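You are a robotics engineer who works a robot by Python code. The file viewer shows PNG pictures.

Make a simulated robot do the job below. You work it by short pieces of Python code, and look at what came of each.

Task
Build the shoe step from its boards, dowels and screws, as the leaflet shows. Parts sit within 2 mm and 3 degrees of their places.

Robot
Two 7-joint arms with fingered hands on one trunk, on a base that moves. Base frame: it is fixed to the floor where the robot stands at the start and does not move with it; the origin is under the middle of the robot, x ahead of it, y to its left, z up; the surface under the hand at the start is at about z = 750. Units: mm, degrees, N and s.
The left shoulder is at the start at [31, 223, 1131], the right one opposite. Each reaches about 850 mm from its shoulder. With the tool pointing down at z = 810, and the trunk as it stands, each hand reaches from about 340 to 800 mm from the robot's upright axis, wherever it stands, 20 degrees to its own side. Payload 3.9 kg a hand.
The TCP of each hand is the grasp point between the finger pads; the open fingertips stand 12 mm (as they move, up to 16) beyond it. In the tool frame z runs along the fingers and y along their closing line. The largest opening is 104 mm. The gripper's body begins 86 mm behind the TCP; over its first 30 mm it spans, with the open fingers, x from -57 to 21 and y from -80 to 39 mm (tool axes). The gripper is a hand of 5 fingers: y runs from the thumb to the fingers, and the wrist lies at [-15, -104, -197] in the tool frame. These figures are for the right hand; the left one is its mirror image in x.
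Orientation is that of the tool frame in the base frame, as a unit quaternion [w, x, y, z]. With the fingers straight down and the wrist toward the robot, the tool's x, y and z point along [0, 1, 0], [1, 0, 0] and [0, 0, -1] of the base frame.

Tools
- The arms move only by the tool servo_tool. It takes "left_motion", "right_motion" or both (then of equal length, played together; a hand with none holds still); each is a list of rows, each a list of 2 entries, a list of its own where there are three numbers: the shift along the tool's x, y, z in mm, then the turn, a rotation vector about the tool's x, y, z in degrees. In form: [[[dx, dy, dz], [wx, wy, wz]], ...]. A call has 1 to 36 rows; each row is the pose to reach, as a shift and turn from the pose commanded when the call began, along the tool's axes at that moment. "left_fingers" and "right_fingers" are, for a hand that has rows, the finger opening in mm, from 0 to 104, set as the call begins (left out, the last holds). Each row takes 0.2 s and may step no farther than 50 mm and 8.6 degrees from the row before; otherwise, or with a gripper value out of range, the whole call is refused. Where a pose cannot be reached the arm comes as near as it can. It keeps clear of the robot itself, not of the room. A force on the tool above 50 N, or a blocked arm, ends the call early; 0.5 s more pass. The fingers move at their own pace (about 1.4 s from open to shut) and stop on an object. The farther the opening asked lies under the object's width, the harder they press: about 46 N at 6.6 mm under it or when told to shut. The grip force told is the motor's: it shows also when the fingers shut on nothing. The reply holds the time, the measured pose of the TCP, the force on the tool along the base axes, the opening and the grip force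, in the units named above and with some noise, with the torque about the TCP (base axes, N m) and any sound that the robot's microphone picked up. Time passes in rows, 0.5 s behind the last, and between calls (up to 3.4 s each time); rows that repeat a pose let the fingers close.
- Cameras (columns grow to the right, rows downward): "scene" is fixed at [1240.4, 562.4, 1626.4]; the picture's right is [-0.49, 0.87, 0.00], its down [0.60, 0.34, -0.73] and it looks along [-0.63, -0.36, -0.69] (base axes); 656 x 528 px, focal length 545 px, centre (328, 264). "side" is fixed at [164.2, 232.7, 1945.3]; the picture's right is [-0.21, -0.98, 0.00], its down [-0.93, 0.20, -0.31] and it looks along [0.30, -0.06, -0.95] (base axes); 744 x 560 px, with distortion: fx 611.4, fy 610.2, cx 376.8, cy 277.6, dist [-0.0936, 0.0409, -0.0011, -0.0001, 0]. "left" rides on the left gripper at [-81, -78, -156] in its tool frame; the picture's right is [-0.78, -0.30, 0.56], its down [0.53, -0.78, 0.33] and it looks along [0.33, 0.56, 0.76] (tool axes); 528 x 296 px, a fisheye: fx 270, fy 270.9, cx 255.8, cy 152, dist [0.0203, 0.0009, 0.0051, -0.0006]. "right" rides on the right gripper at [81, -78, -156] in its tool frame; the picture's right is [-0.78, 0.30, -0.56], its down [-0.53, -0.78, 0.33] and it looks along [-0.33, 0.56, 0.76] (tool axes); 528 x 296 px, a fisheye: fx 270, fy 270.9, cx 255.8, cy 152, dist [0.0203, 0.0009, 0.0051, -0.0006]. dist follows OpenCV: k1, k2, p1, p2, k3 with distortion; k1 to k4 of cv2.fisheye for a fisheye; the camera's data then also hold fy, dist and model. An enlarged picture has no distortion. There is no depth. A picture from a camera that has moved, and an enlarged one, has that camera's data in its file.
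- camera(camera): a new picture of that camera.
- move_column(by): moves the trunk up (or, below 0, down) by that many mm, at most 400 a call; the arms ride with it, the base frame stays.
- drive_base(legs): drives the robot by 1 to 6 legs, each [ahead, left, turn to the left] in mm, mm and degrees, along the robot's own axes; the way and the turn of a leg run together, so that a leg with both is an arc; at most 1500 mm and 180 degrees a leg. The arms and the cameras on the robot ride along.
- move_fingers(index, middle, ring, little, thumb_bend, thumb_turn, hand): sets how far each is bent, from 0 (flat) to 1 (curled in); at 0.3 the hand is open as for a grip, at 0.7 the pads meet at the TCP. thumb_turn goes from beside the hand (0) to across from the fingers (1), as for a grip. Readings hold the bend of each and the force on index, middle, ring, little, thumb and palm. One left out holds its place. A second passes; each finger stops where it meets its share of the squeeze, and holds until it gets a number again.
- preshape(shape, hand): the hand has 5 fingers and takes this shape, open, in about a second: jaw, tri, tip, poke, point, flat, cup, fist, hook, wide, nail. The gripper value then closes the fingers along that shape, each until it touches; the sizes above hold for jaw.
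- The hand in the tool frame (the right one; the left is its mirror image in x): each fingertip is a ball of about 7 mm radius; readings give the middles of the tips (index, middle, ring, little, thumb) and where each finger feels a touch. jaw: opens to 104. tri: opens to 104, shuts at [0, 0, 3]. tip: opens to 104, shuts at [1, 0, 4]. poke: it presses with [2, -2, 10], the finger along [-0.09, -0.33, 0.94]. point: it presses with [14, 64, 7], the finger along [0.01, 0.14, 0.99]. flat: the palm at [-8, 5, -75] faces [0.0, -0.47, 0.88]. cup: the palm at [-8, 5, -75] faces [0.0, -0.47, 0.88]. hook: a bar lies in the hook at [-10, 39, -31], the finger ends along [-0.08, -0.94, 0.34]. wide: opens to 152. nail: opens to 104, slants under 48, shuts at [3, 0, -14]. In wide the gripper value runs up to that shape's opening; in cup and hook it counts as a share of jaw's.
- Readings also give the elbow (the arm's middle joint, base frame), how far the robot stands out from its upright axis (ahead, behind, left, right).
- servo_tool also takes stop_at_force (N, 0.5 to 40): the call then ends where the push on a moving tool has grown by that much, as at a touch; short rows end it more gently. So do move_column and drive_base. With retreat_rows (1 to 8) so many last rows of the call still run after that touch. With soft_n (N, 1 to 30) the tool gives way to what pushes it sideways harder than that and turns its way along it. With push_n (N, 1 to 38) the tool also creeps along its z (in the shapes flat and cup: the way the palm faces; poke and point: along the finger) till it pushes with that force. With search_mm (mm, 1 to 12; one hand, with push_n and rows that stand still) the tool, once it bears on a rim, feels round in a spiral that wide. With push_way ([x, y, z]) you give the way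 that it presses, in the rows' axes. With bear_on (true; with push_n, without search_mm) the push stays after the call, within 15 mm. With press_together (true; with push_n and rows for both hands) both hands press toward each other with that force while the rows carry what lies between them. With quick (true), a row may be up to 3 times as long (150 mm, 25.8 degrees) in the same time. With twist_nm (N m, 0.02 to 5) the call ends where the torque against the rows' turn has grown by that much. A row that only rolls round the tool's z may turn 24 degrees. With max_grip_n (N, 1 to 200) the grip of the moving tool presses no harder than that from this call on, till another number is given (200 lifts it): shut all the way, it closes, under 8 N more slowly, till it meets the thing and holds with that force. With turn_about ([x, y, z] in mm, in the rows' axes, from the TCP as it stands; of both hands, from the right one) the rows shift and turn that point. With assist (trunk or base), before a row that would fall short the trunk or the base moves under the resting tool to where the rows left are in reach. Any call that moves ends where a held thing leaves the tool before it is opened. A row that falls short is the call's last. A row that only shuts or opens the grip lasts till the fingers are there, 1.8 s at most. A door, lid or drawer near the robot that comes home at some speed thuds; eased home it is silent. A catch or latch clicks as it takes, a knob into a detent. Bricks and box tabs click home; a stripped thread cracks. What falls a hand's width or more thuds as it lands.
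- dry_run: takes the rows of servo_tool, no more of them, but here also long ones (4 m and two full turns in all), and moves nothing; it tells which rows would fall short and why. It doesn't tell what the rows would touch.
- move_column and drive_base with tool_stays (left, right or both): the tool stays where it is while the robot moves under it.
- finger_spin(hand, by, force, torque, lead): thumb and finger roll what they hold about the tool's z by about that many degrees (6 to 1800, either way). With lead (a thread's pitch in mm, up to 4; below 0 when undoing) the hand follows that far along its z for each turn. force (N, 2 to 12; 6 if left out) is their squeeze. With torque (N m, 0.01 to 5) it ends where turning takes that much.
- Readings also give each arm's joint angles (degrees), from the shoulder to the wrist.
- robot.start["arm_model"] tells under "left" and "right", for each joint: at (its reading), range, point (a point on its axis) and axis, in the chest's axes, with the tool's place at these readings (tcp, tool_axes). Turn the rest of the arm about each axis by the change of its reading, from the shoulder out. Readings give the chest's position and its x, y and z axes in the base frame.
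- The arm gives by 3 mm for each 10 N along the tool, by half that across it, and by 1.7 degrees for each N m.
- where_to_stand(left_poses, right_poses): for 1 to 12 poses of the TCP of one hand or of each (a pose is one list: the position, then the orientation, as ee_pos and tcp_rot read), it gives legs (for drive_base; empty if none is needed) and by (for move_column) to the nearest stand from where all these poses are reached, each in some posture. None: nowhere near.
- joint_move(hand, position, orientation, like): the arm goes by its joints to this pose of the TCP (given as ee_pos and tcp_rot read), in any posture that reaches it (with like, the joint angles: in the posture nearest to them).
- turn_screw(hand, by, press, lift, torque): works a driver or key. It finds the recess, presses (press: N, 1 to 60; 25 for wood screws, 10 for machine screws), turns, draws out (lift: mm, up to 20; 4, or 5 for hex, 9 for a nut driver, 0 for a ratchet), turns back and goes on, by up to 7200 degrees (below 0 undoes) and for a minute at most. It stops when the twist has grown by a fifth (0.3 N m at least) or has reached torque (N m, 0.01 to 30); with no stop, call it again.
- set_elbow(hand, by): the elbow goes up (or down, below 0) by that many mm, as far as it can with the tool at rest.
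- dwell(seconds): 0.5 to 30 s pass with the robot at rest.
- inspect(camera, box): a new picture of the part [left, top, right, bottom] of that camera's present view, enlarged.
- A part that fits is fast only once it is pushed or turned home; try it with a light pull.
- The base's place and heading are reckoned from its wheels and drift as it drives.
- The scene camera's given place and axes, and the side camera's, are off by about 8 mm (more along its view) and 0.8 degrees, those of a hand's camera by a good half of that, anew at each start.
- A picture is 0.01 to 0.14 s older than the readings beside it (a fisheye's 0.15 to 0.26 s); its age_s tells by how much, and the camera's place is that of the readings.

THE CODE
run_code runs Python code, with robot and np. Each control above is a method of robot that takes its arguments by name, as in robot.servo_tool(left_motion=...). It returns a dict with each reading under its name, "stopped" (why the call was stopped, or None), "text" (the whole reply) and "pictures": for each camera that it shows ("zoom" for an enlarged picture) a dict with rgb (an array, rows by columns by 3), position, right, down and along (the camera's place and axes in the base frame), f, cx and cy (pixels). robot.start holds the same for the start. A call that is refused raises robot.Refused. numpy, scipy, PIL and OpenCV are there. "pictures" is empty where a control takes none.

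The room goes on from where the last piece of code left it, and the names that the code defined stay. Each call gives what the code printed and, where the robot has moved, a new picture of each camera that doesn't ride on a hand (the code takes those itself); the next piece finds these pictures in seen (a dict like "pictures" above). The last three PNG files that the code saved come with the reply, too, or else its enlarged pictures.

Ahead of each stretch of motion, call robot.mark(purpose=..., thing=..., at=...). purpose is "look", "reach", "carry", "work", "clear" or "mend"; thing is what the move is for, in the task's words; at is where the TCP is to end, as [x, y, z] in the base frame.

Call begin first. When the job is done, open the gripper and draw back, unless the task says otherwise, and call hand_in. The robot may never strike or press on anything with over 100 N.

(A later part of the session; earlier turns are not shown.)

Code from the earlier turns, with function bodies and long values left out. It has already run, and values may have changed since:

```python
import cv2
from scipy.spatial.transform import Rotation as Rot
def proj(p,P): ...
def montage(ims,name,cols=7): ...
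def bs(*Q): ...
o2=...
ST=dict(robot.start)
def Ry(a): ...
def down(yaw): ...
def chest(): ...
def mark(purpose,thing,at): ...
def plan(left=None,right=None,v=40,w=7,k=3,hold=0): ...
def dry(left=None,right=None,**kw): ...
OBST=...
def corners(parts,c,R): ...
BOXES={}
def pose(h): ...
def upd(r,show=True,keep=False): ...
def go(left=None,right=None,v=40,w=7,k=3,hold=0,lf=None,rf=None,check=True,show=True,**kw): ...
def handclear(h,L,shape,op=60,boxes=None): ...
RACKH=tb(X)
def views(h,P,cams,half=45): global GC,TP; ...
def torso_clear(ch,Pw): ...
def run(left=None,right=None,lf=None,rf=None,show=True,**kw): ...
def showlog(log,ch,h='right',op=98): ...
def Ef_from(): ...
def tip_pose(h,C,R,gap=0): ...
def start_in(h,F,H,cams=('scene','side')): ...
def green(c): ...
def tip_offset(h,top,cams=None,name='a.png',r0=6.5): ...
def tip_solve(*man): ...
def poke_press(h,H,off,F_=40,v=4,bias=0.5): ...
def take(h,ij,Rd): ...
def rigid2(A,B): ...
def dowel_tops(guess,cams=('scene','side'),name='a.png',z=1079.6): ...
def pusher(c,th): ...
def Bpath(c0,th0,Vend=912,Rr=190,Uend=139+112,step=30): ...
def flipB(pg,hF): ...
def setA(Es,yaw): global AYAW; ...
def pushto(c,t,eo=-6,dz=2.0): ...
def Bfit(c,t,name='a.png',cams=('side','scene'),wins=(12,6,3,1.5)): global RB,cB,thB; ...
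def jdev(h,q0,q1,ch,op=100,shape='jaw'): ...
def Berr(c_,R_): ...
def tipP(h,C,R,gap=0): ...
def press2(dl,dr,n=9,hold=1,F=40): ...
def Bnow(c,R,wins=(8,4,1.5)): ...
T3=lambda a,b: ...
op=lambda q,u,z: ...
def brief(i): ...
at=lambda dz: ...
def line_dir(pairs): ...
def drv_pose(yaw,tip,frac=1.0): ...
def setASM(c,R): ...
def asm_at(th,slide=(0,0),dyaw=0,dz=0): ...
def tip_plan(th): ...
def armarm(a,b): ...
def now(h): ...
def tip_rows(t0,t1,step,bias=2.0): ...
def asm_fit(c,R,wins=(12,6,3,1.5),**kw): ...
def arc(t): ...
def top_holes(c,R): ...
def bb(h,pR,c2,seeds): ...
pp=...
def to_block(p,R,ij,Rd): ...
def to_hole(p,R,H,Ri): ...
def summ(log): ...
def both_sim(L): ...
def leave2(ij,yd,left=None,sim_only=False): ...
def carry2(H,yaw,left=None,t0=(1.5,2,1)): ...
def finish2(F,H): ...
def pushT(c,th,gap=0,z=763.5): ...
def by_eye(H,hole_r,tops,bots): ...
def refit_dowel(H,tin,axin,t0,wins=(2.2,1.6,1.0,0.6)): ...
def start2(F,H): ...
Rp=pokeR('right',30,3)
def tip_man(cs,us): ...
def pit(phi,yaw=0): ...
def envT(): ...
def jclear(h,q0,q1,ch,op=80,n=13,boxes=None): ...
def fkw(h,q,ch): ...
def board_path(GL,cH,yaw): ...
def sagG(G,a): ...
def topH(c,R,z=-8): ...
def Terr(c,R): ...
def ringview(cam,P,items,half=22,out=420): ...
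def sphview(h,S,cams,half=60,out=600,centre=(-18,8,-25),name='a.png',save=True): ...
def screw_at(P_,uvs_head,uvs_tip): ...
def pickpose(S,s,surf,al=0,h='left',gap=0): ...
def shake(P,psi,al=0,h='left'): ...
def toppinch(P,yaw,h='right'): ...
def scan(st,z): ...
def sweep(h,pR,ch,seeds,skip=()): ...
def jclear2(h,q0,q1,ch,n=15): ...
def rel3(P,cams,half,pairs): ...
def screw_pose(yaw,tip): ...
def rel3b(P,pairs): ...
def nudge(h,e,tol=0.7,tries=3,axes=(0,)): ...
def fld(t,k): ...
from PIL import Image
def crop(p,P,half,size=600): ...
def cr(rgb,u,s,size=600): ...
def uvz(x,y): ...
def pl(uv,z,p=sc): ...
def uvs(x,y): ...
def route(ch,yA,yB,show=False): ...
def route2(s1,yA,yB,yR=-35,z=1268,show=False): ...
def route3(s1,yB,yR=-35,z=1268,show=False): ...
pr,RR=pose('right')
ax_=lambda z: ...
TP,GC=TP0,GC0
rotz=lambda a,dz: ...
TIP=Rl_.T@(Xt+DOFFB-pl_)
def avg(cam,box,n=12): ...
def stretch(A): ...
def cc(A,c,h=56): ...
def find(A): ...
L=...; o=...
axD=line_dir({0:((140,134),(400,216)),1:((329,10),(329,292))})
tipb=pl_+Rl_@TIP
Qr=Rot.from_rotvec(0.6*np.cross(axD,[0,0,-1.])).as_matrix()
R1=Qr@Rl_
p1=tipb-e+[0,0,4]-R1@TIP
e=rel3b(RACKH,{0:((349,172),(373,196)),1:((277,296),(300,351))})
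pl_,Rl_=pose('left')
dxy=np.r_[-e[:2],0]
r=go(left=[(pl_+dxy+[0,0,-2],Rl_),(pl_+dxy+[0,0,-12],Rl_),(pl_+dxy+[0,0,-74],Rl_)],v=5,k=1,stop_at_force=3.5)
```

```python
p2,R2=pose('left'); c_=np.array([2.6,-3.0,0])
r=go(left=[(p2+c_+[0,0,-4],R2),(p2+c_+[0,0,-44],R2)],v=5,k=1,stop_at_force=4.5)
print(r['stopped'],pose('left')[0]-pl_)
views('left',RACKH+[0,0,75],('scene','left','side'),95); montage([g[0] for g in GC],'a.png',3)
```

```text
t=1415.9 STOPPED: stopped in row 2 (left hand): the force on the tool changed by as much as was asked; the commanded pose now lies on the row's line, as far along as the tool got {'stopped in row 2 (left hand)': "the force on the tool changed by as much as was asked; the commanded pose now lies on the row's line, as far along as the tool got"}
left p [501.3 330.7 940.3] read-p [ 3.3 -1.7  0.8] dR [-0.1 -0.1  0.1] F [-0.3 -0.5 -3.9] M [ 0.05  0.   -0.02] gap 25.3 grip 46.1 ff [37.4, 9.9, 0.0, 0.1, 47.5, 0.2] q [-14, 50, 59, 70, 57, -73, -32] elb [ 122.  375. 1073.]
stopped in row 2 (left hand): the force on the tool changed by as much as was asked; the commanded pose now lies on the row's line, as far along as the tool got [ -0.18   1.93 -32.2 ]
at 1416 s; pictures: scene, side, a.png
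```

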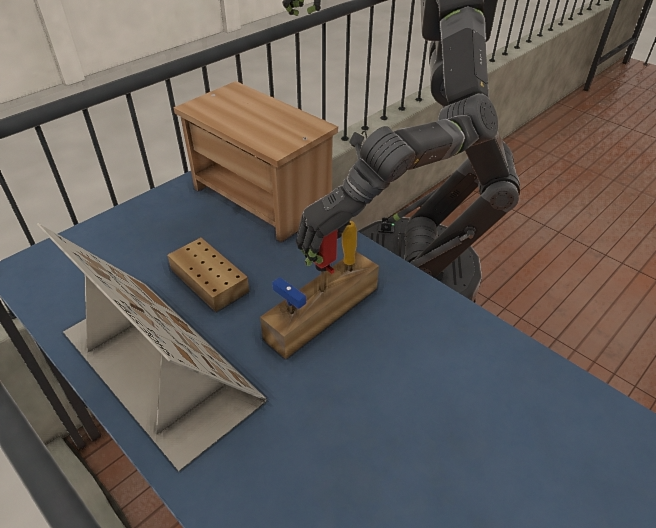

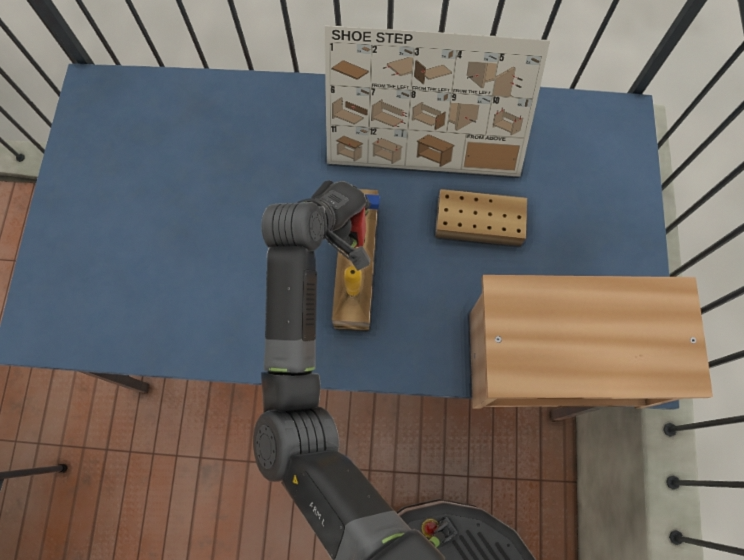

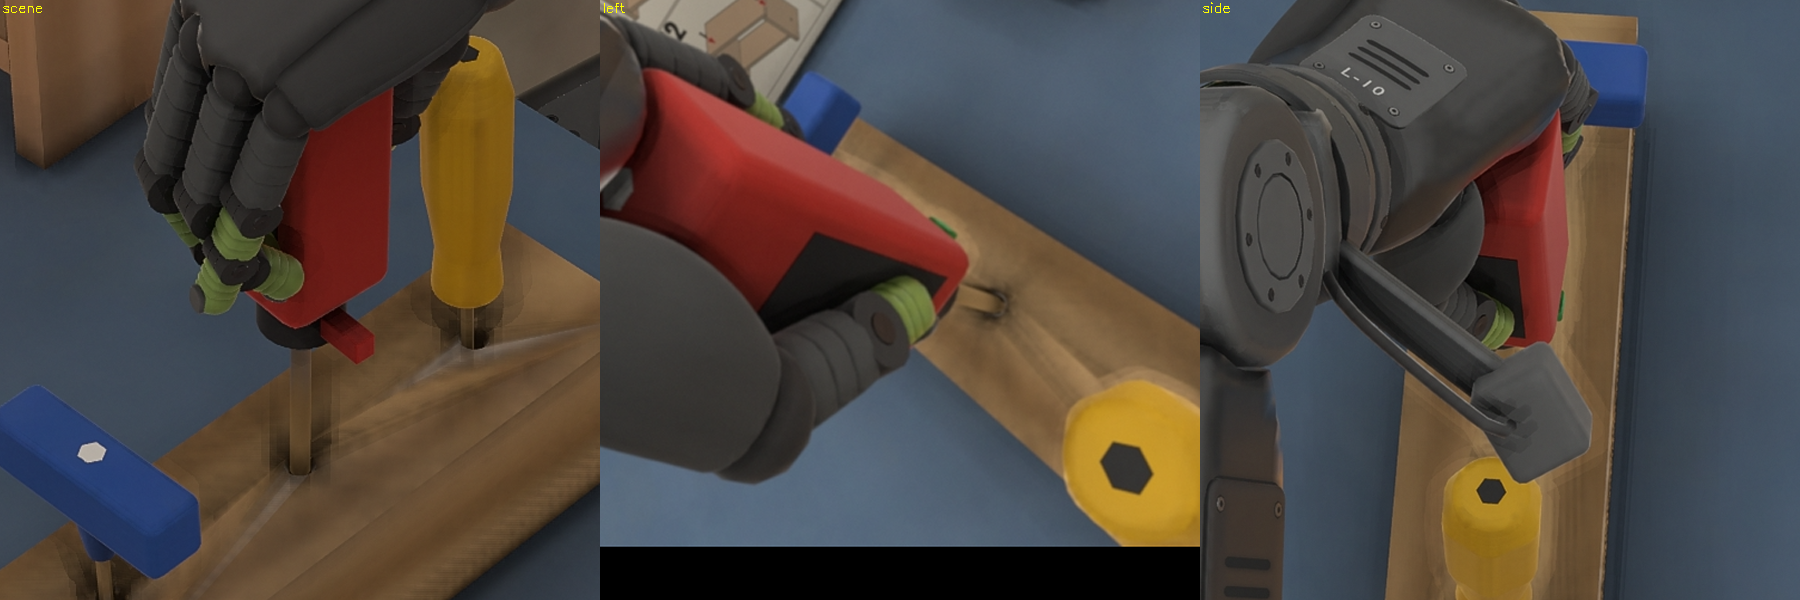

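```python
p2,R2=pose('left')
r=go(left=[(p2+[0,0,-44],R2)],v=4,k=1,stop_at_force=5)
print(r['stopped'],pose('left')[0]-pl_)
views('left',RACKH+[0,0,75],('scene','left','side'),95); montage([g[0] for g in GC],'a.png',3)
```

```text
t=1418.7 STOPPED: stopped in row 11 (left hand): the force on the tool changed by as much as was asked; the commanded pose now lies on the row's line, as far along as the tool got {'stopped in row 11 (left hand)': "the force on the tool changed by as much as was asked; the commanded pose now lies on the row's line, as far along as the tool got"}
left p [501.6 328.9 903.4] read-p [ 3.3 -1.7  0.8] dR [-0.1 -0.1  0.1] F [ 0.1  1.9 -1.5] M [ 0.15  0.08 -0.01] gap 24.9 grip 45.9 ff [36.8, 10.1, 0.1, 0.0, 48.0, 0.1] q [-12, 48, 56, 66, 56, -69, -35] elb [ 121.  368. 1062.]
stopped in row 11 (left hand): the force on the tool changed by as much as was asked; the commanded pose now lies on the row's line, as far along as the tool got [  0.16   0.15 -69.1 ]
at 1419 s; pictures: scene, side, a.png
```

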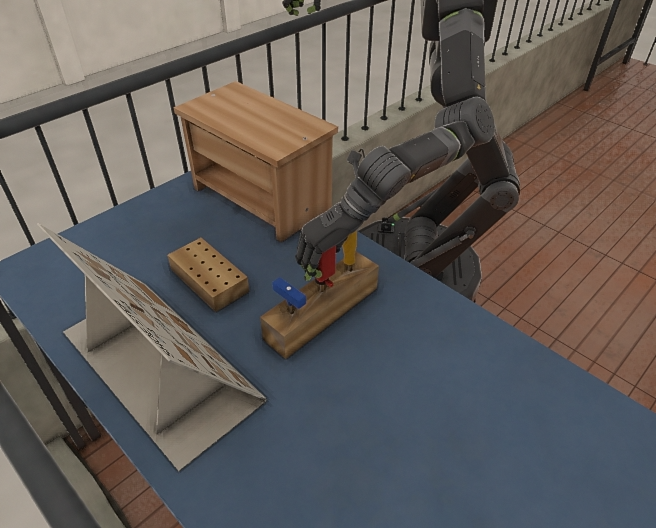

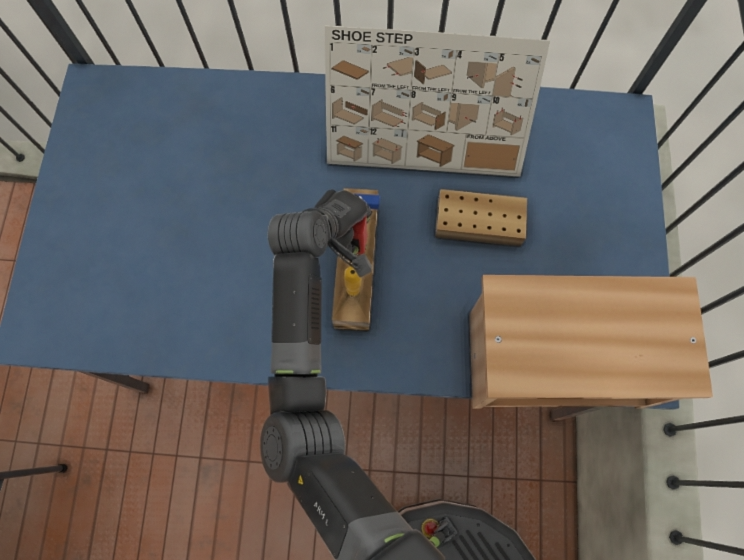

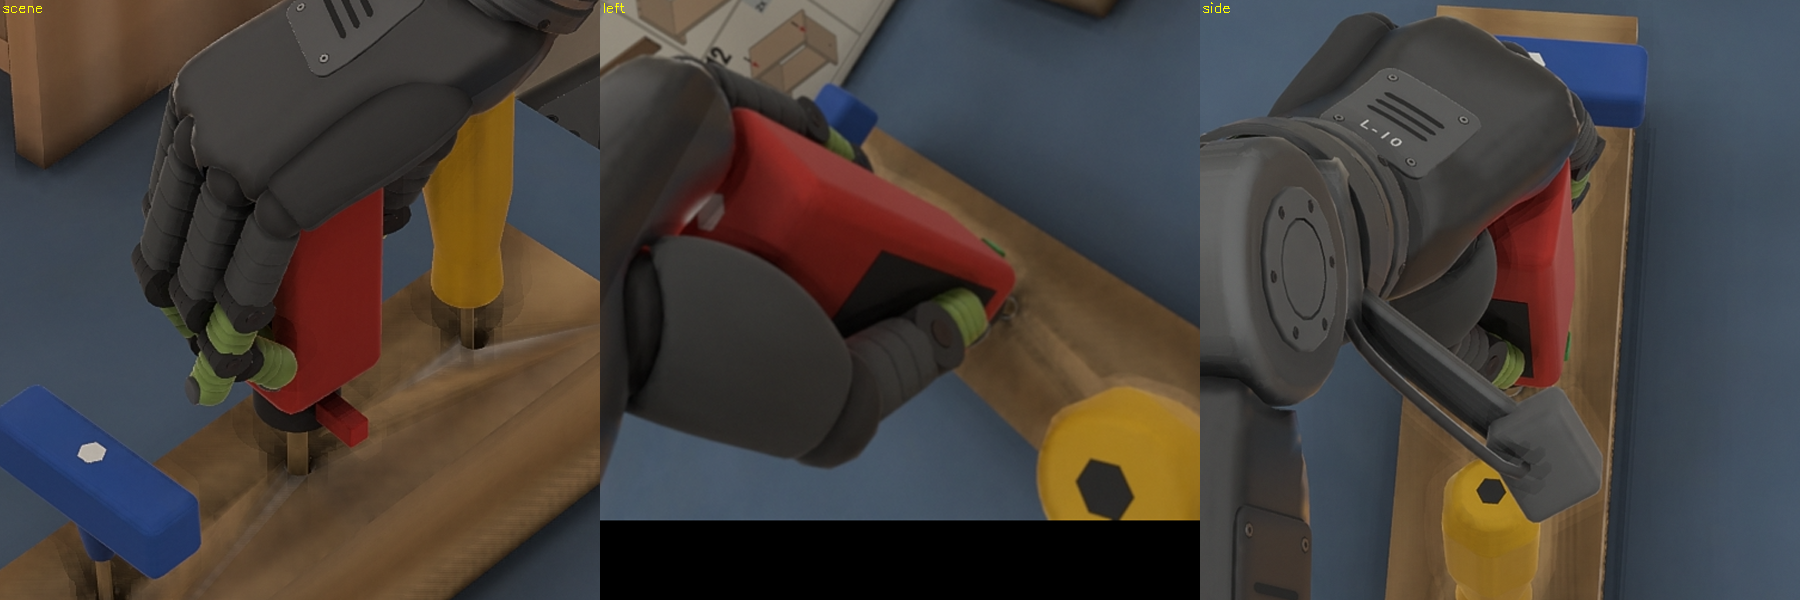

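```python
p2,R2=pose('left')
mark('clear','electric driver',p2+[0,0,125])
run(left=[(p2+[0,0,0.01],R2)]*4+[(p2+[0,0,z_],R2) for z_ in(4,16,40,72,102,120,125)],lf=80)
print(ST['left_fingertips'])
views('left',RACKH+[0,0,95],('scene','left','side'),95); montage([g[0] for g in GC],'a.png',3)
print(OBST, {k:(v[0],v[1].round(0)) for k,v in BOXES.items()})
```

```text
t=1423.2  
left p [ 502.7  326.4 1028.2] read-p [0. 0. 0.] dR [0. 0. 0.] F [-0.6  0.7 -0.1] M [-0.01  0.01 -0.03] gap 82.1 grip 0.0 ff [0.0, 0.1, 0.1, 0.0, 0.0, 0.1] q [-15, 56, 64, 75, 58, -83, -26] elb [ 141.  381. 1105.]
[[-5.8, 46.6, 4.7], [11.3, 46.8, 3.7], [26.9, 48.2, 1.5], [42.7, 47.7, -14.0], [-0.1, -48.4, 3.4]]
{'sdrv': ((412, 330, 822), (412, 330, np.float64(933.7226126781859)), 16), 'key': ((584, 298, 878), (584, 358, 878), 15), 'rack': ((385, 330, 785), (605, 330, 785), 48), 'handrail': ((-900, -405, 1010), (1000, -405, 1010), 24), 'drv': ((497, 332, 822), (498, 333, 960), 29), 'block': ((618, 40, 770), (618, 130, 770), 55)} {'rail': ((16, 79, 303.5), array([396., -72., 916.])), 'shelf': ((187.6, 16, 303.5), array([320., -76., 798.])), 'A': ((187.6, 224, 16), array([311.,  83., 862.])), 'B': ((187.6, 224, 16), array([ 328., -236.,  862.])), 'top': ((200, 361, 16), array([320., -76., 982.]))}
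at 1423 s; pictures: scene, side, a.png
```

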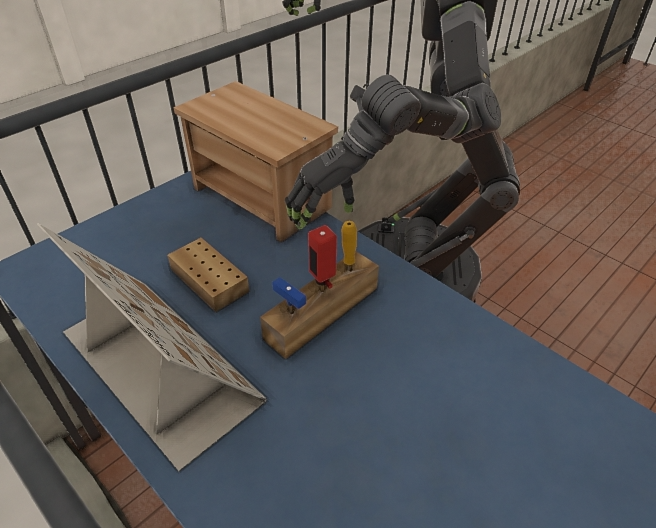

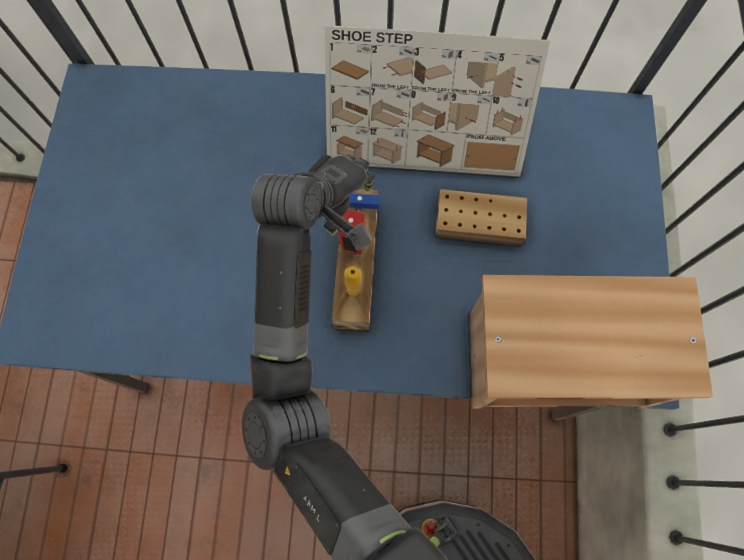

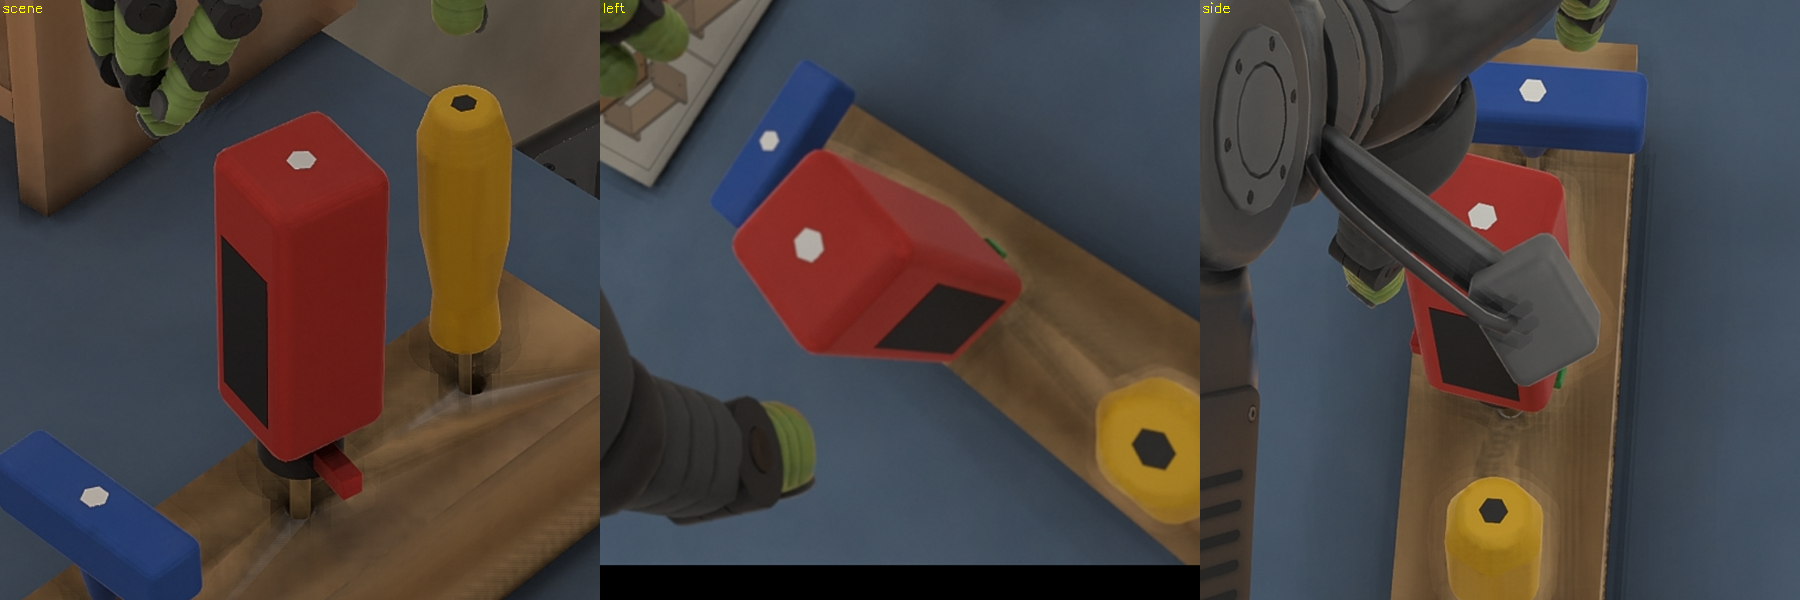

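```python
views('left',np.array([228,-76,790.]),('side','right'),200); 
ims=[]
for q,g in zip(TP,GC):
    im=g[0].copy(); u0=g[1]((0,0)); u1=g[1]((600,600))
    pts=[(P,(0,255,0)) for k in('A','B','shelf') for P in corners(*BOXES[k])]+[(np.array([240,v,750.]),(255,0,0)) for v in range(-300,200,40)]
    for X,col in pts:
        u=(proj(q,bs(X))[0]-u0)/(u1-u0)*600; cv2.circle(im,(int(round(u[0])),int(round(u[1]))),2,col,-1)
    ims.append(cv2.resize(im,(900,900)))
Image.fromarray(np.concatenate(ims,1)).save('a.png')
for k in('A','B','shelf'): print(k,corners(*BOXES[k]).round(0).tolist())
pl_,Rl_=pose('left'); pr,RR=pose('right'); Rp=down(3)
pp=np.array([145,-95,778.])
L=plan([(np.array([400,330,1035.]),down(-28)),(np.array([200,230,980.]),down(-15)),(np.array([110,50,860.]),down(0)),(pp,Rp),(pp+[45,0,0],Rp)],None,v=35); L['right']=[(pr,RR)]*len(L['left']); o=both_sim(L); print(min(torso_clear(chest(),l[3]) for l in o['left']))
for yaw in (3,):
    pp=np.array([145,-70,778.])
    L=plan(None,[(np.array([40,-180,950.]),down(-10)),(pp+[-25,-10,20],Rp),(pp,Rp),(pp+[45,0,0],Rp)],v=35); o2=both_sim(L); print(min(torso_clear(chest(),l[3]) for l in o2['right']))
showlog(o['left'][::2],chest(),'left',60); showlog(o2['right'][::2],chest(),'right',60)
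```

```text
Traceback (most recent call last):
  File "code646", line 6, in <module>
    pts=[(P,(0,255,0)) for k in('A','B','shelf') for P in corners(*BOXES[k])]+[(np.array([240,v,750.]),(255,0,0)) for v in range(-300,200,40)]
                                                          ~~~~~~~^^^^^^^^^^^
  File "code41", line 73, in corners
    def corners(parts,c,R): return np.array([c+R@(c0+R0@e[k]) for d,c0,R0 in parts for e in box_edges(d)[:4] for k in(0,1)])
                                                                  ^^^^^^^
TypeError: cannot unpack non-iterable float object
at 1423 s; pictures: 4812_zoom.png, 4814_zoom.png
```

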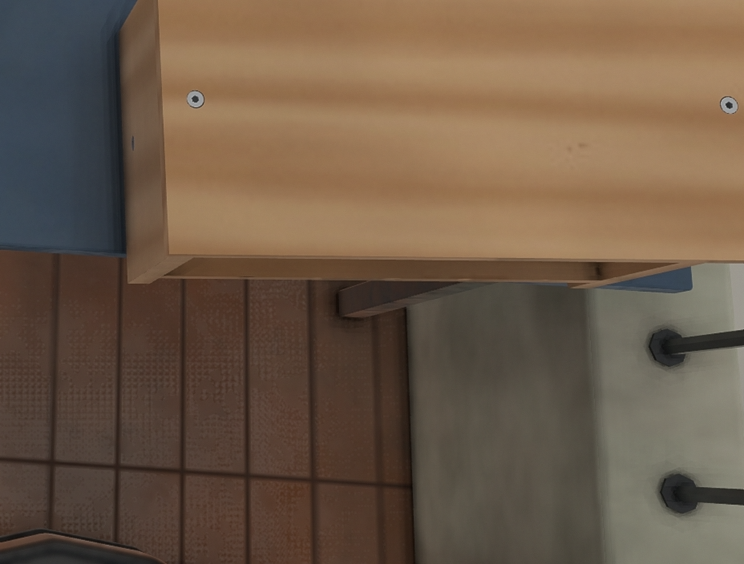

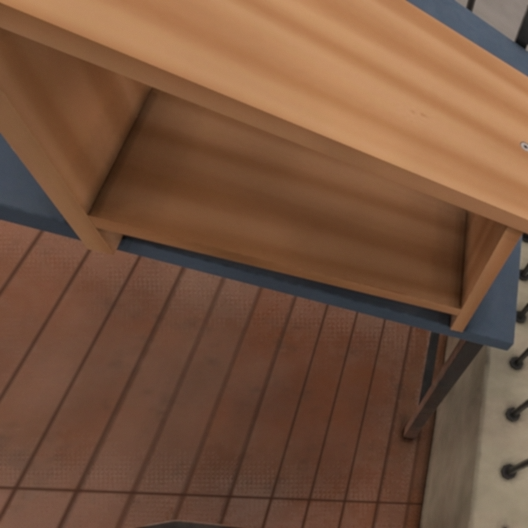

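```python
import itertools
bc=lambda k:np.array([BOXES[k][1]+BOXES[k][2]@(np.array(s)*BOXES[k][0]/2) for s in itertools.product((-1,1),repeat=3)])
for k in('A','B','shelf'): print(k,bc(k).round(0).tolist())
pl_,Rl_=pose('left'); pr,RR=pose('right'); Rp=down(3)
pp=np.array([145,-95,778.])
L=plan([(np.array([400,330,1035.]),down(-28)),(np.array([200,230,980.]),down(-15)),(np.array([110,50,860.]),down(0)),(pp,Rp),(pp+[45,0,0],Rp)],None,v=35); L['right']=[(pr,RR)]*len(L['left']); o=both_sim(L); print(min(torso_clear(chest(),l[3]) for l in o['left']))
pp=np.array([145,-70,778.])
L=plan(None,[(np.array([40,-180,950.]),down(-10)),(pp+[-25,-10,20],Rp),(pp,Rp),(pp+[45,0,0],Rp)],v=35); o2=both_sim(L); print(min(torso_clear(chest(),l[3]) for l in o2['right']))
showlog(o['left'][::2],chest(),'left',60); showlog(o2['right'][::2],chest(),'right',60)
```

```text
A [[217.0, 86.0, 750.0], [218.0, 70.0, 750.0], [217.0, 86.0, 974.0], [218.0, 70.0, 974.0], [405.0, 96.0, 750.0], [405.0, 80.0, 750.0], [405.0, 96.0, 974.0], [406.0, 80.0, 974.0]]
B [[234.0, -233.0, 750.0], [235.0, -249.0, 750.0], [234.0, -233.0, 974.0], [235.0, -249.0, 974.0], [422.0, -223.0, 750.0], [422.0, -239.0, 750.0], [422.0, -223.0, 974.0], [423.0, -239.0, 974.0]]
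shelf [[218.0, 70.0, 790.0], [234.0, -233.0, 790.0], [218.0, 70.0, 806.0], [234.0, -233.0, 806.0], [405.0, 80.0, 790.0], [422.0, -223.0, 790.0], [405.0, 80.0, 806.0], [422.0, -223.0, 806.0]]
left ((16, 'hand', 'shelf'), 3, np.float64(72.1), [-3, -17, 6, 103, -44, -72, 48], array([-133.,  124.,  954.]))
right ((140, 'elbow', 'handrail'), 19, np.float64(0.0), [85, 31, -79, 124, 57, -83, 64], array([-358., -408., 1246.]))
arm-arm (190, 'wrist', 'hand')
-52
right ((16, 'hand', 'shelf'), 4, np.float64(0.0), [55, -19, -104, 53, 39, -38, 40], array([-169., -206., 1090.]))
103
[ 491.  327. 1029.] [-16  54  66  78  57 -84 -25] elb [ 132.  386. 1096.] dq 0 (78, 'hand', 'drv') 307 [216] 0.0
[ 435.  329. 1033.] [-21  46  73  93  56 -91 -21] elb [  93.  394. 1068.] dq 0 (89, 'hand', 'drv') 281 [197] 0.0
[ 371.  315. 1027.] [-24  37  77 109  55 -95 -14] elb [  46.  392. 1038.] dq 0 (113, 'hand', 'drv') 242 [177] 0.0
[ 312.  286. 1011.] [-26  27  75 125  51 -97  -6] elb [  -5.  378. 1010.] dq 0 (124, 'hand', 'sdrv') 194 [149] 0.0
[253. 256. 995.] [-27  16  73 138  46 -98  -1] elb [-60. 358. 990.] dq 0 (144, 'hand', 'top') 137 [123] 0.0
[202. 222. 974.] [-26   8  69 141  43 -98   0] elb [-93. 332. 976.] dq 0 (106, 'hand', 'top') 96 [91] 41.4
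[171. 172. 942.] [-20  -2  57 141  27 -96   0] elb [-120.  267.  956.] dq 0 (54, 'hand', 'top') 35 [48] 70.3
[145. 120. 907.] [-20 -20  32 141 -13 -80   7] elb [-197.  193.  969.] dq 0 (22, 'hand', 'top') -52 [19] 59.1
[121.  67. 872.] [-30 -20   9 141 -32 -74  29] elb [-233.  229.  992.] dq 0 (41, 'hand', 'top') -52 [34] 14.7
[119.  12. 838.] [-26 -20   3 132 -40 -74  38] elb [-221.  209.  982.] dq 0 (57, 'hand', 'A') -52 [41] 0.0
[133. -46. 806.] [-16 -20   1 119 -45 -73  45] elb [-192.  170.  967.] dq 0 (71, 'hand', 'shelf') -52 [34] 0.0
[162. -88. 782.] [ -7 -19   4 107 -46 -72  49] elb [-157.  135.  958.] dq 0 (36, 'hand', 'shelf') -52 [0] 0.0
[190. -95. 778.] [ -3 -17   6 103 -44 -72  48] elb [-133.  124.  954.] dq 0 (16, 'hand', 'shelf') -52 [-9] 0.0
[ -13. -253. 1087.] [ 84  30 -80 124  56 -82  64] elb [-354. -407. 1240.] dq 0 (134, 'elbow', 'handrail') 150 [217] 0.0
[   6. -227. 1039.] [ 79  26 -85 122  49 -78  63] elb [-333. -398. 1211.] dq 0 (105, 'elbow', 'handrail') 147 [175] 0.0
[  28. -196.  981.] [ 73  20 -91 117  41 -72  61] elb [-309. -382. 1177.] dq 0 (72, 'elbow', 'handrail') 143 [135] 0.0
[  53. -163.  925.] [ 68  14 -95 109  35 -66  59] elb [-283. -359. 1145.] dq 0 (47, 'elbow', 'handrail') 140 [109] 0.0
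[  81. -128.  871.] [ 63   7 -99  98  31 -59  57] elb [-254. -328. 1117.] dq 0 (36, 'elbow', 'handrail') 136 [105] 0.0
[110. -94. 818.] [  58   -1 -102   85   29  -51   53] elb [-227. -288. 1093.] dq 0 (47, 'elbow', 'handrail') 132 [62] 0.0
[157. -72. 783.] [  55  -12 -104   65   33  -42   47] elb [-191. -238. 1084.] dq 0 (40, 'hand', 'shelf') 114 [4] 0.0
[190. -70. 778.] [  55  -19 -104   53   39  -38   40] elb [-169. -206. 1090.] dq 0 (16, 'hand', 'shelf') 103 [-9] 0.0
at 1423 s; pictures: none, as the robot has not moved
```

```python
Rp=down(0); pp=np.array([226-41-18,-65,765.])
Wr=[(np.array([35,-140,1030.]),down(-12)),(np.array([105,-78,880.]),down(-3)),(pp+[-18,0,18],Rp),(pp,Rp)]
L=plan(None,Wr+[(pp+[50,0,0],Rp)],v=32); o2=both_sim(L); showlog(o2['right'],chest(),'right',0); print(dry(right=L['right']))
```

```text
right ((-3, 'hand', 'shelf'), 3, np.float64(50.6), [47, -20, -93, 44, 30, -39, 34], array([-179., -181., 1063.]))
[ -13. -250. 1092.] [ 84  29 -80 124  56 -83  64] elb [-351. -407. 1243.] dq 0 (137, 'elbow', 'handrail') 147 [234] 0.0
[  -6. -233. 1083.] [ 83  27 -81 124  55 -82  65] elb [-337. -403. 1237.] dq 0 (131, 'elbow', 'handrail') 140 [222] 0.0
[   6. -207. 1068.] [ 82  23 -83 124  52 -82  67] elb [-315. -396. 1228.] dq 0 (123, 'elbow', 'handrail') 130 [203] 0.0
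[  17. -181. 1053.] [ 81  19 -85 123  49 -82  67] elb [-294. -387. 1219.] dq 0 (114, 'elbow', 'handrail') 120 [185] 0.0
[  28. -158. 1037.] [ 79  15 -87 121  47 -81  68] elb [-274. -376. 1209.] dq 0 (105, 'elbow', 'handrail') 112 [167] 0.0
[  40. -139. 1017.] [ 77  11 -89 118  44 -79  68] elb [-259. -365. 1196.] dq 0 (95, 'elbow', 'handrail') 107 [147] 0.0
[  52. -125.  993.] [ 75   9 -92 115  41 -77  67] elb [-247. -354. 1183.] dq 0 (84, 'elbow', 'handrail') 106 [128] 0.0
[  65. -114.  966.] [ 72   6 -94 111  38 -73  66] elb [-238. -343. 1168.] dq 0 (74, 'elbow', 'handrail') 107 [112] 0.0
[  77. -103.  939.] [ 70   4 -97 106  35 -70  65] elb [-230. -331. 1154.] dq 0 (66, 'elbow', 'handrail') 108 [99] 0.0
[ 90. -91. 912.] [ 67   1 -99 101  33 -66  63] elb [-222. -317. 1140.] dq 0 (61, 'elbow', 'handrail') 109 [90] 0.0
[102. -82. 885.] [  65   -2 -101   95   32  -62   62] elb [-214. -303. 1128.] dq 0 (60, 'elbow', 'handrail') 112 [79] 0.0
[115. -76. 857.] [  63   -4 -103   89   30  -58   60] elb [-208. -288. 1115.] dq 0 (61, 'hand', 'top') 116 [78] 0.0
[128. -71. 829.] [  60   -7 -104   82   29  -53   59] elb [-201. -271. 1104.] dq 0 (63, 'hand', 'top') 122 [69] 0.0
[142. -68. 801.] [  58  -10 -106   74   29  -48   56] elb [-194. -252. 1093.] dq 0 (64, 'hand', 'shelf') 124 [42] 0.0
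[161. -66. 780.] [  56  -14 -107   64   31  -43   53] elb [-183. -229. 1088.] dq 0 (35, 'hand', 'shelf') 112 [19] 0.0
[187. -65. 768.] [  54  -20 -107   52   36  -38   48] elb [-167. -200. 1088.] dq 0 (9, 'hand', 'shelf') 99 [-5] 0.0
[206. -65. 765.] [ 47 -20 -93  45  30 -40  34] elb [-180. -180. 1062.] dq 0 (-2, 'hand', 'shelf') 75 [-9] 32.4
[217. -65. 765.] [ 47 -20 -93  44  30 -39  34] elb [-179. -181. 1063.] dq 0 (-3, 'hand', 'shelf') 77 [-9] 50.6
dry 15 rows: ["right hand would fall short: row 14, 15 (row 14: the arm would meet the robot's body; short by 20.0 mm and 0.0 degrees; the last pose is in reach with the trunk moved by -100.0 mm; with assist the robot looks for a place from which the rows are in reach)"]
False
at 1423 s; pictures: scene, side
```

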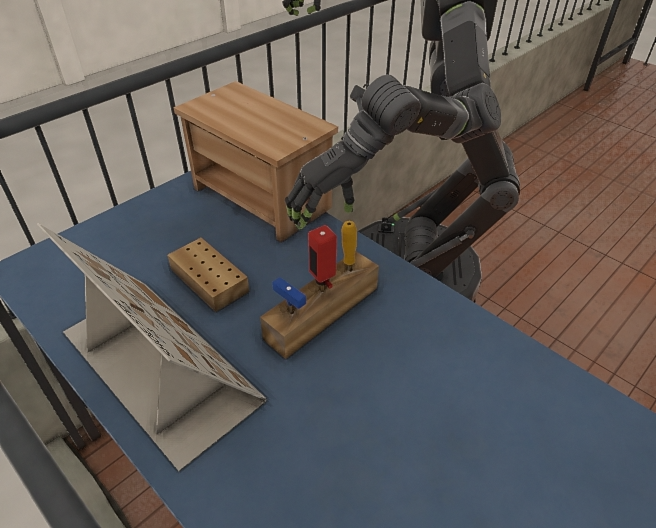

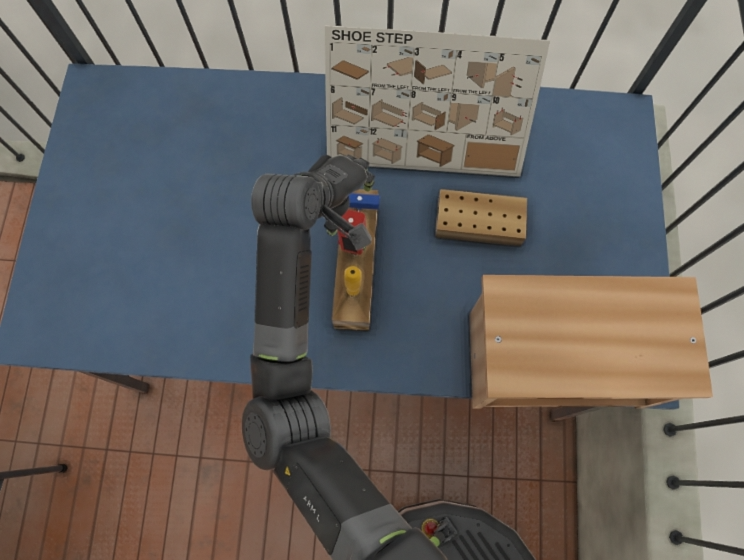

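```python
Rp=Ry(-15)@down(0); print(Rp.round(2))
pp=np.array([226-66-16,-65,777.])
Wr=[(np.array([30,-140,1030.]),down(-12)),(np.array([90,-78,885.]),Ry(-10)@down(-3)),(pp+[-18,0,18],Rp),(pp,Rp)]
L=plan(None,Wr+[(pp+[60,0,0],Rp)],v=32); o2=both_sim(L); showlog(o2['right'][6:],chest(),'right',104); print(dry(right=L['right']))
```

```text
[[ 0.    0.97  0.26]
 [ 1.    0.    0.  ]
 [ 0.    0.26 -0.97]]
right ((19, 'hand', 'shelf'), 7, np.float64(0.0), [51, -15, -107, 57, 5, -31, 70], array([-190., -212., 1067.]))
[  45. -125.  994.] [ 74  10 -93 118  37 -76  69] elb [-257. -359. 1178.] dq 0 (79, 'elbow', 'handrail') 95 [104] 0.0
[  56. -113.  967.] [ 71   9 -96 115  31 -73  69] elb [-253. -349. 1160.] dq 0 (64, 'elbow', 'handrail') 92 [89] 0.0
[  67. -102.  941.] [ 68   7 -98 112  26 -69  69] elb [-250. -339. 1142.] dq 0 (52, 'elbow', 'handrail') 88 [78] 0.0
[ 78. -90. 914.] [  65    6 -101  108   20  -65   69] elb [-247. -328. 1125.] dq 0 (42, 'elbow', 'handrail') 85 [71] 0.0
[ 89. -81. 887.] [  61    4 -103  104   15  -60   70] elb [-245. -315. 1108.] dq 0 (37, 'elbow', 'handrail') 84 [74] 0.0
[100. -74. 859.] [  58    2 -105   98   10  -56   71] elb [-244. -302. 1092.] dq 0 (35, 'elbow', 'handrail') 84 [80] 0.0
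[112. -70. 830.] [  55    1 -106   92    5  -51   71] elb [-244. -288. 1076.] dq 0 (38, 'elbow', 'handrail') 86 [55] 0.0
[126. -67. 804.] [  52   -1 -107   84    1  -45   72] elb [-240. -271. 1063.] dq 0 (48, 'elbow', 'handrail') 91 [32] 0.0
[146. -65. 786.] [  50   -5 -107   76    0  -41   73] elb [-230. -253. 1057.] dq 0 (63, 'elbow', 'handrail') 102 [11] 0.0
[173. -65. 777.] [  50   -9 -107   67    2  -36   72] elb [-212. -234. 1059.] dq 0 (40, 'hand', 'shelf') 99 [-9] 0.0
[194. -65. 777.] [  50  -13 -107   61    4  -33   71] elb [-197. -220. 1064.] dq 0 (25, 'hand', 'shelf') 96 [-9] 0.0
[204. -65. 777.] [  51  -15 -107   57    5  -31   70] elb [-190. -212. 1067.] dq 0 (19, 'hand', 'shelf') 94 [-9] 0.0
dry 15 rows: ['every row is in reach']
True
at 1423 s; pictures: scene, side
```

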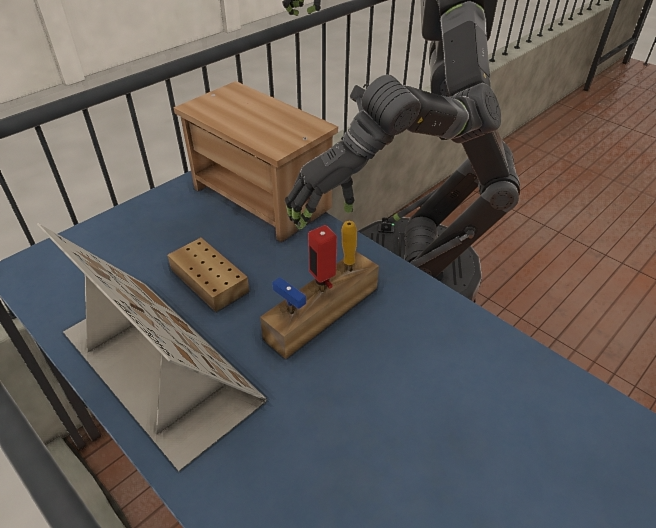

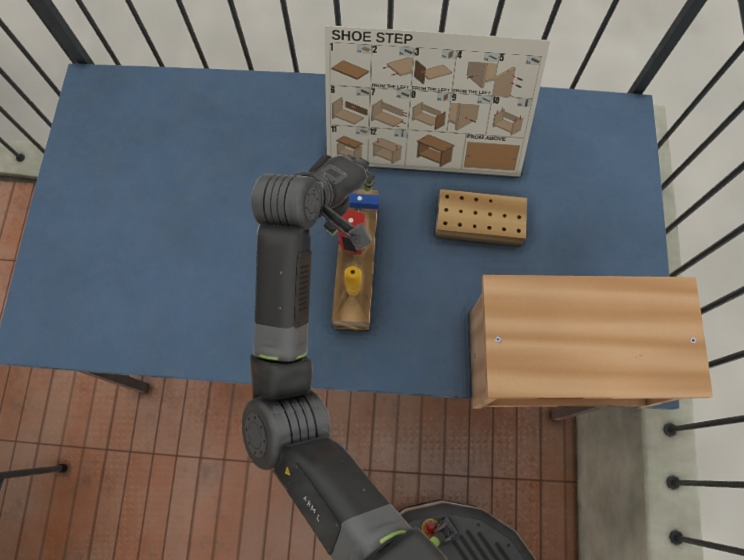

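```python
Wr=[(np.array([30,-135,1035.]),down(-12)),(np.array([92,-72,890.]),Ry(-3)@down(-3)),(pp+[-16,0,20],Ry(-12)@down(0)),(pp,Rp)]
L=plan(None,Wr,v=32); o2=both_sim(L); print([l[5][0] for l in o2['right']],handclear('right',L['right'],'jaw',104))
mark('reach','shoe step, to slide it off the table edge',pp)
r=upd(robot.preshape(shape='jaw',hand='right'),False,keep=True)
r=go(right=Wr,v=32,rf=104,max_grip_n=200); print(ST['right_fingertips'])
views('right',np.array([215,-70,798.]),('right','side'),70); montage([g[0] for g in GC],'a.png',2)
```

```text
right ((47, 'elbow', 'handrail'), 18, np.float64(0.0), [49, -5, -106, 75, -2, -40, 73], array([-234., -249., 1050.]))
[137, 132, 124, 116, 107, 97, 85, 73, 64, 57, 52, 48, 47, 52, 59, 64] [202, 190, 173, 157, 140, 123, 103, 86, 74, 67, 72, 75, 51, 29, 19, 14]
t=1427.9  
right p [144. -65. 777.] read-p [-0.   2.9  1.8] dR [-0.2  0.3  0.1] F [-0.8  0.4  0.1] M [ 0.01  0.   -0.02] gap 98.1 grip 0.0 ff [0.0, 0.0, 0.0, 0.1, 0.0, 0.0] q [43, -3, -99, 76, -2, -40, 63] elb [-255. -237. 1031.]
[[6.0, 55.4, 4.0], [-11.6, 58.8, 4.1], [-28.6, 60.3, 0.9], [-43.0, 57.4, -18.6], [0.5, -59.1, 1.8]]
at 1428 s; pictures: scene, side, a.png
```

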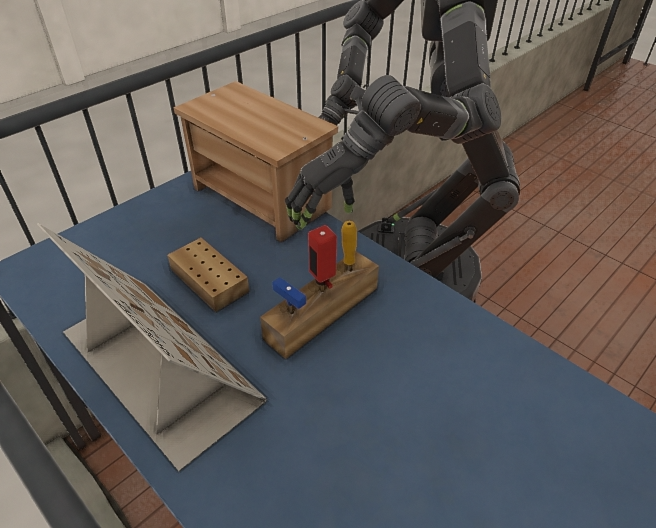

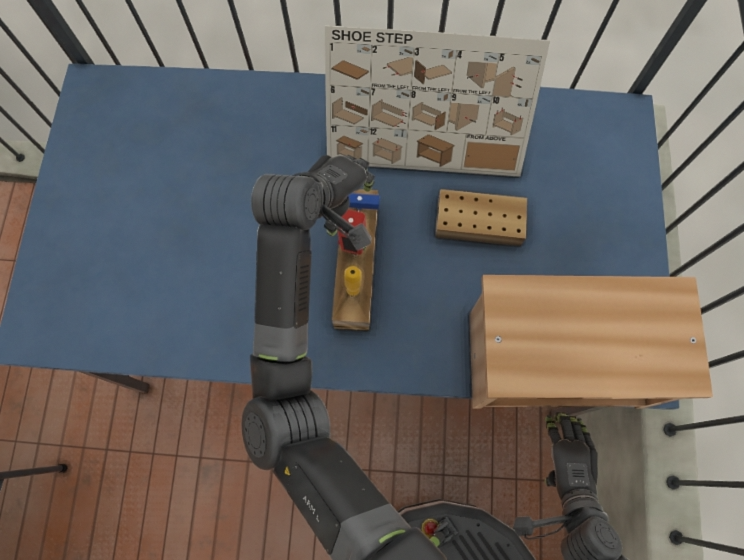

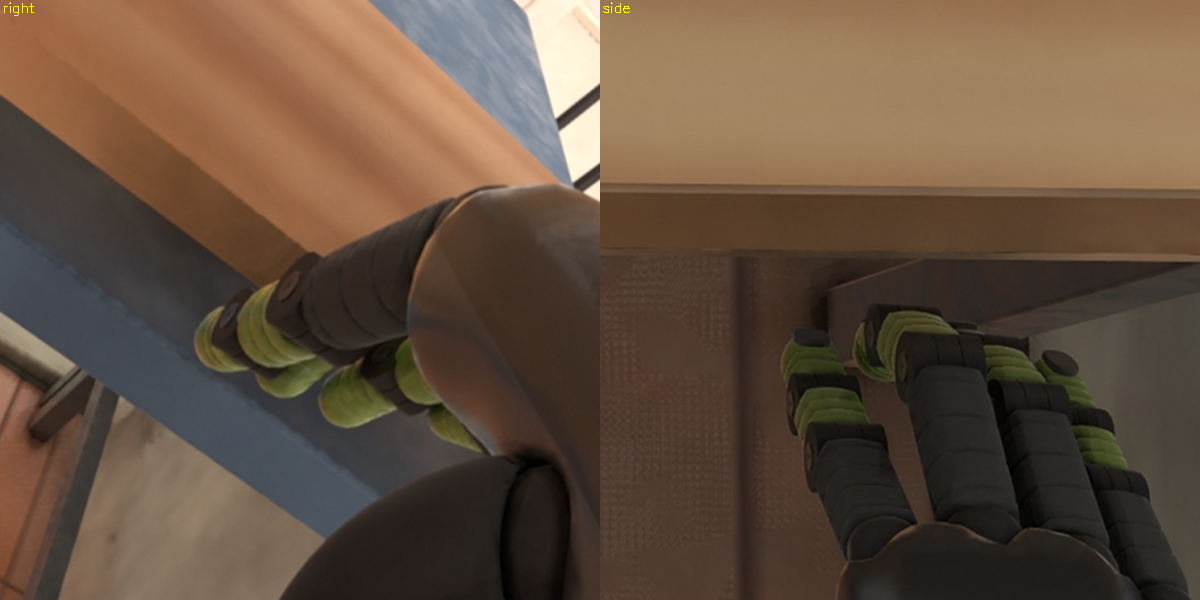

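```python
pr,RR=pose('right')
mark('work','shoe step, to slide it off the table edge',pr+[43,0,0])
r=go(right=[(pr+[43,0,0],RR)],v=4.5,k=1,stop_at_force=30); print(r['stopped'],ST['right_fingertips'])
views('right',np.array([250,-76,790.]),('side',),215); montage([cv2.resize(GC[0][0],(900,900))],'a.png',1)
```

```text
t=1431.1  {'right_touch': [None, [-11.4, 70.6, -9.1], None, None, None]}
right p [187. -65. 777.] read-p [-4.7  1.   1.1] dR [-0.3 -0.5 -0.1] F [-11.1   1.2   2. ] M [-0.04 -0.44 -0.01] gap 97.6 grip 0.1 ff [0.0, 11.9, 0.0, 0.0, 0.0, 0.0] q [40, -9, -92, 65, 0, -35, 54] elb [-236. -208. 1021.]
None [[6.0, 55.4, 4.0], [-11.1, 57.6, 4.5], [-28.5, 59.7, 0.1], [-43.0, 57.4, -18.6], [0.5, -59.1, 1.8]]
at 1431 s; pictures: scene, side, a.png
```

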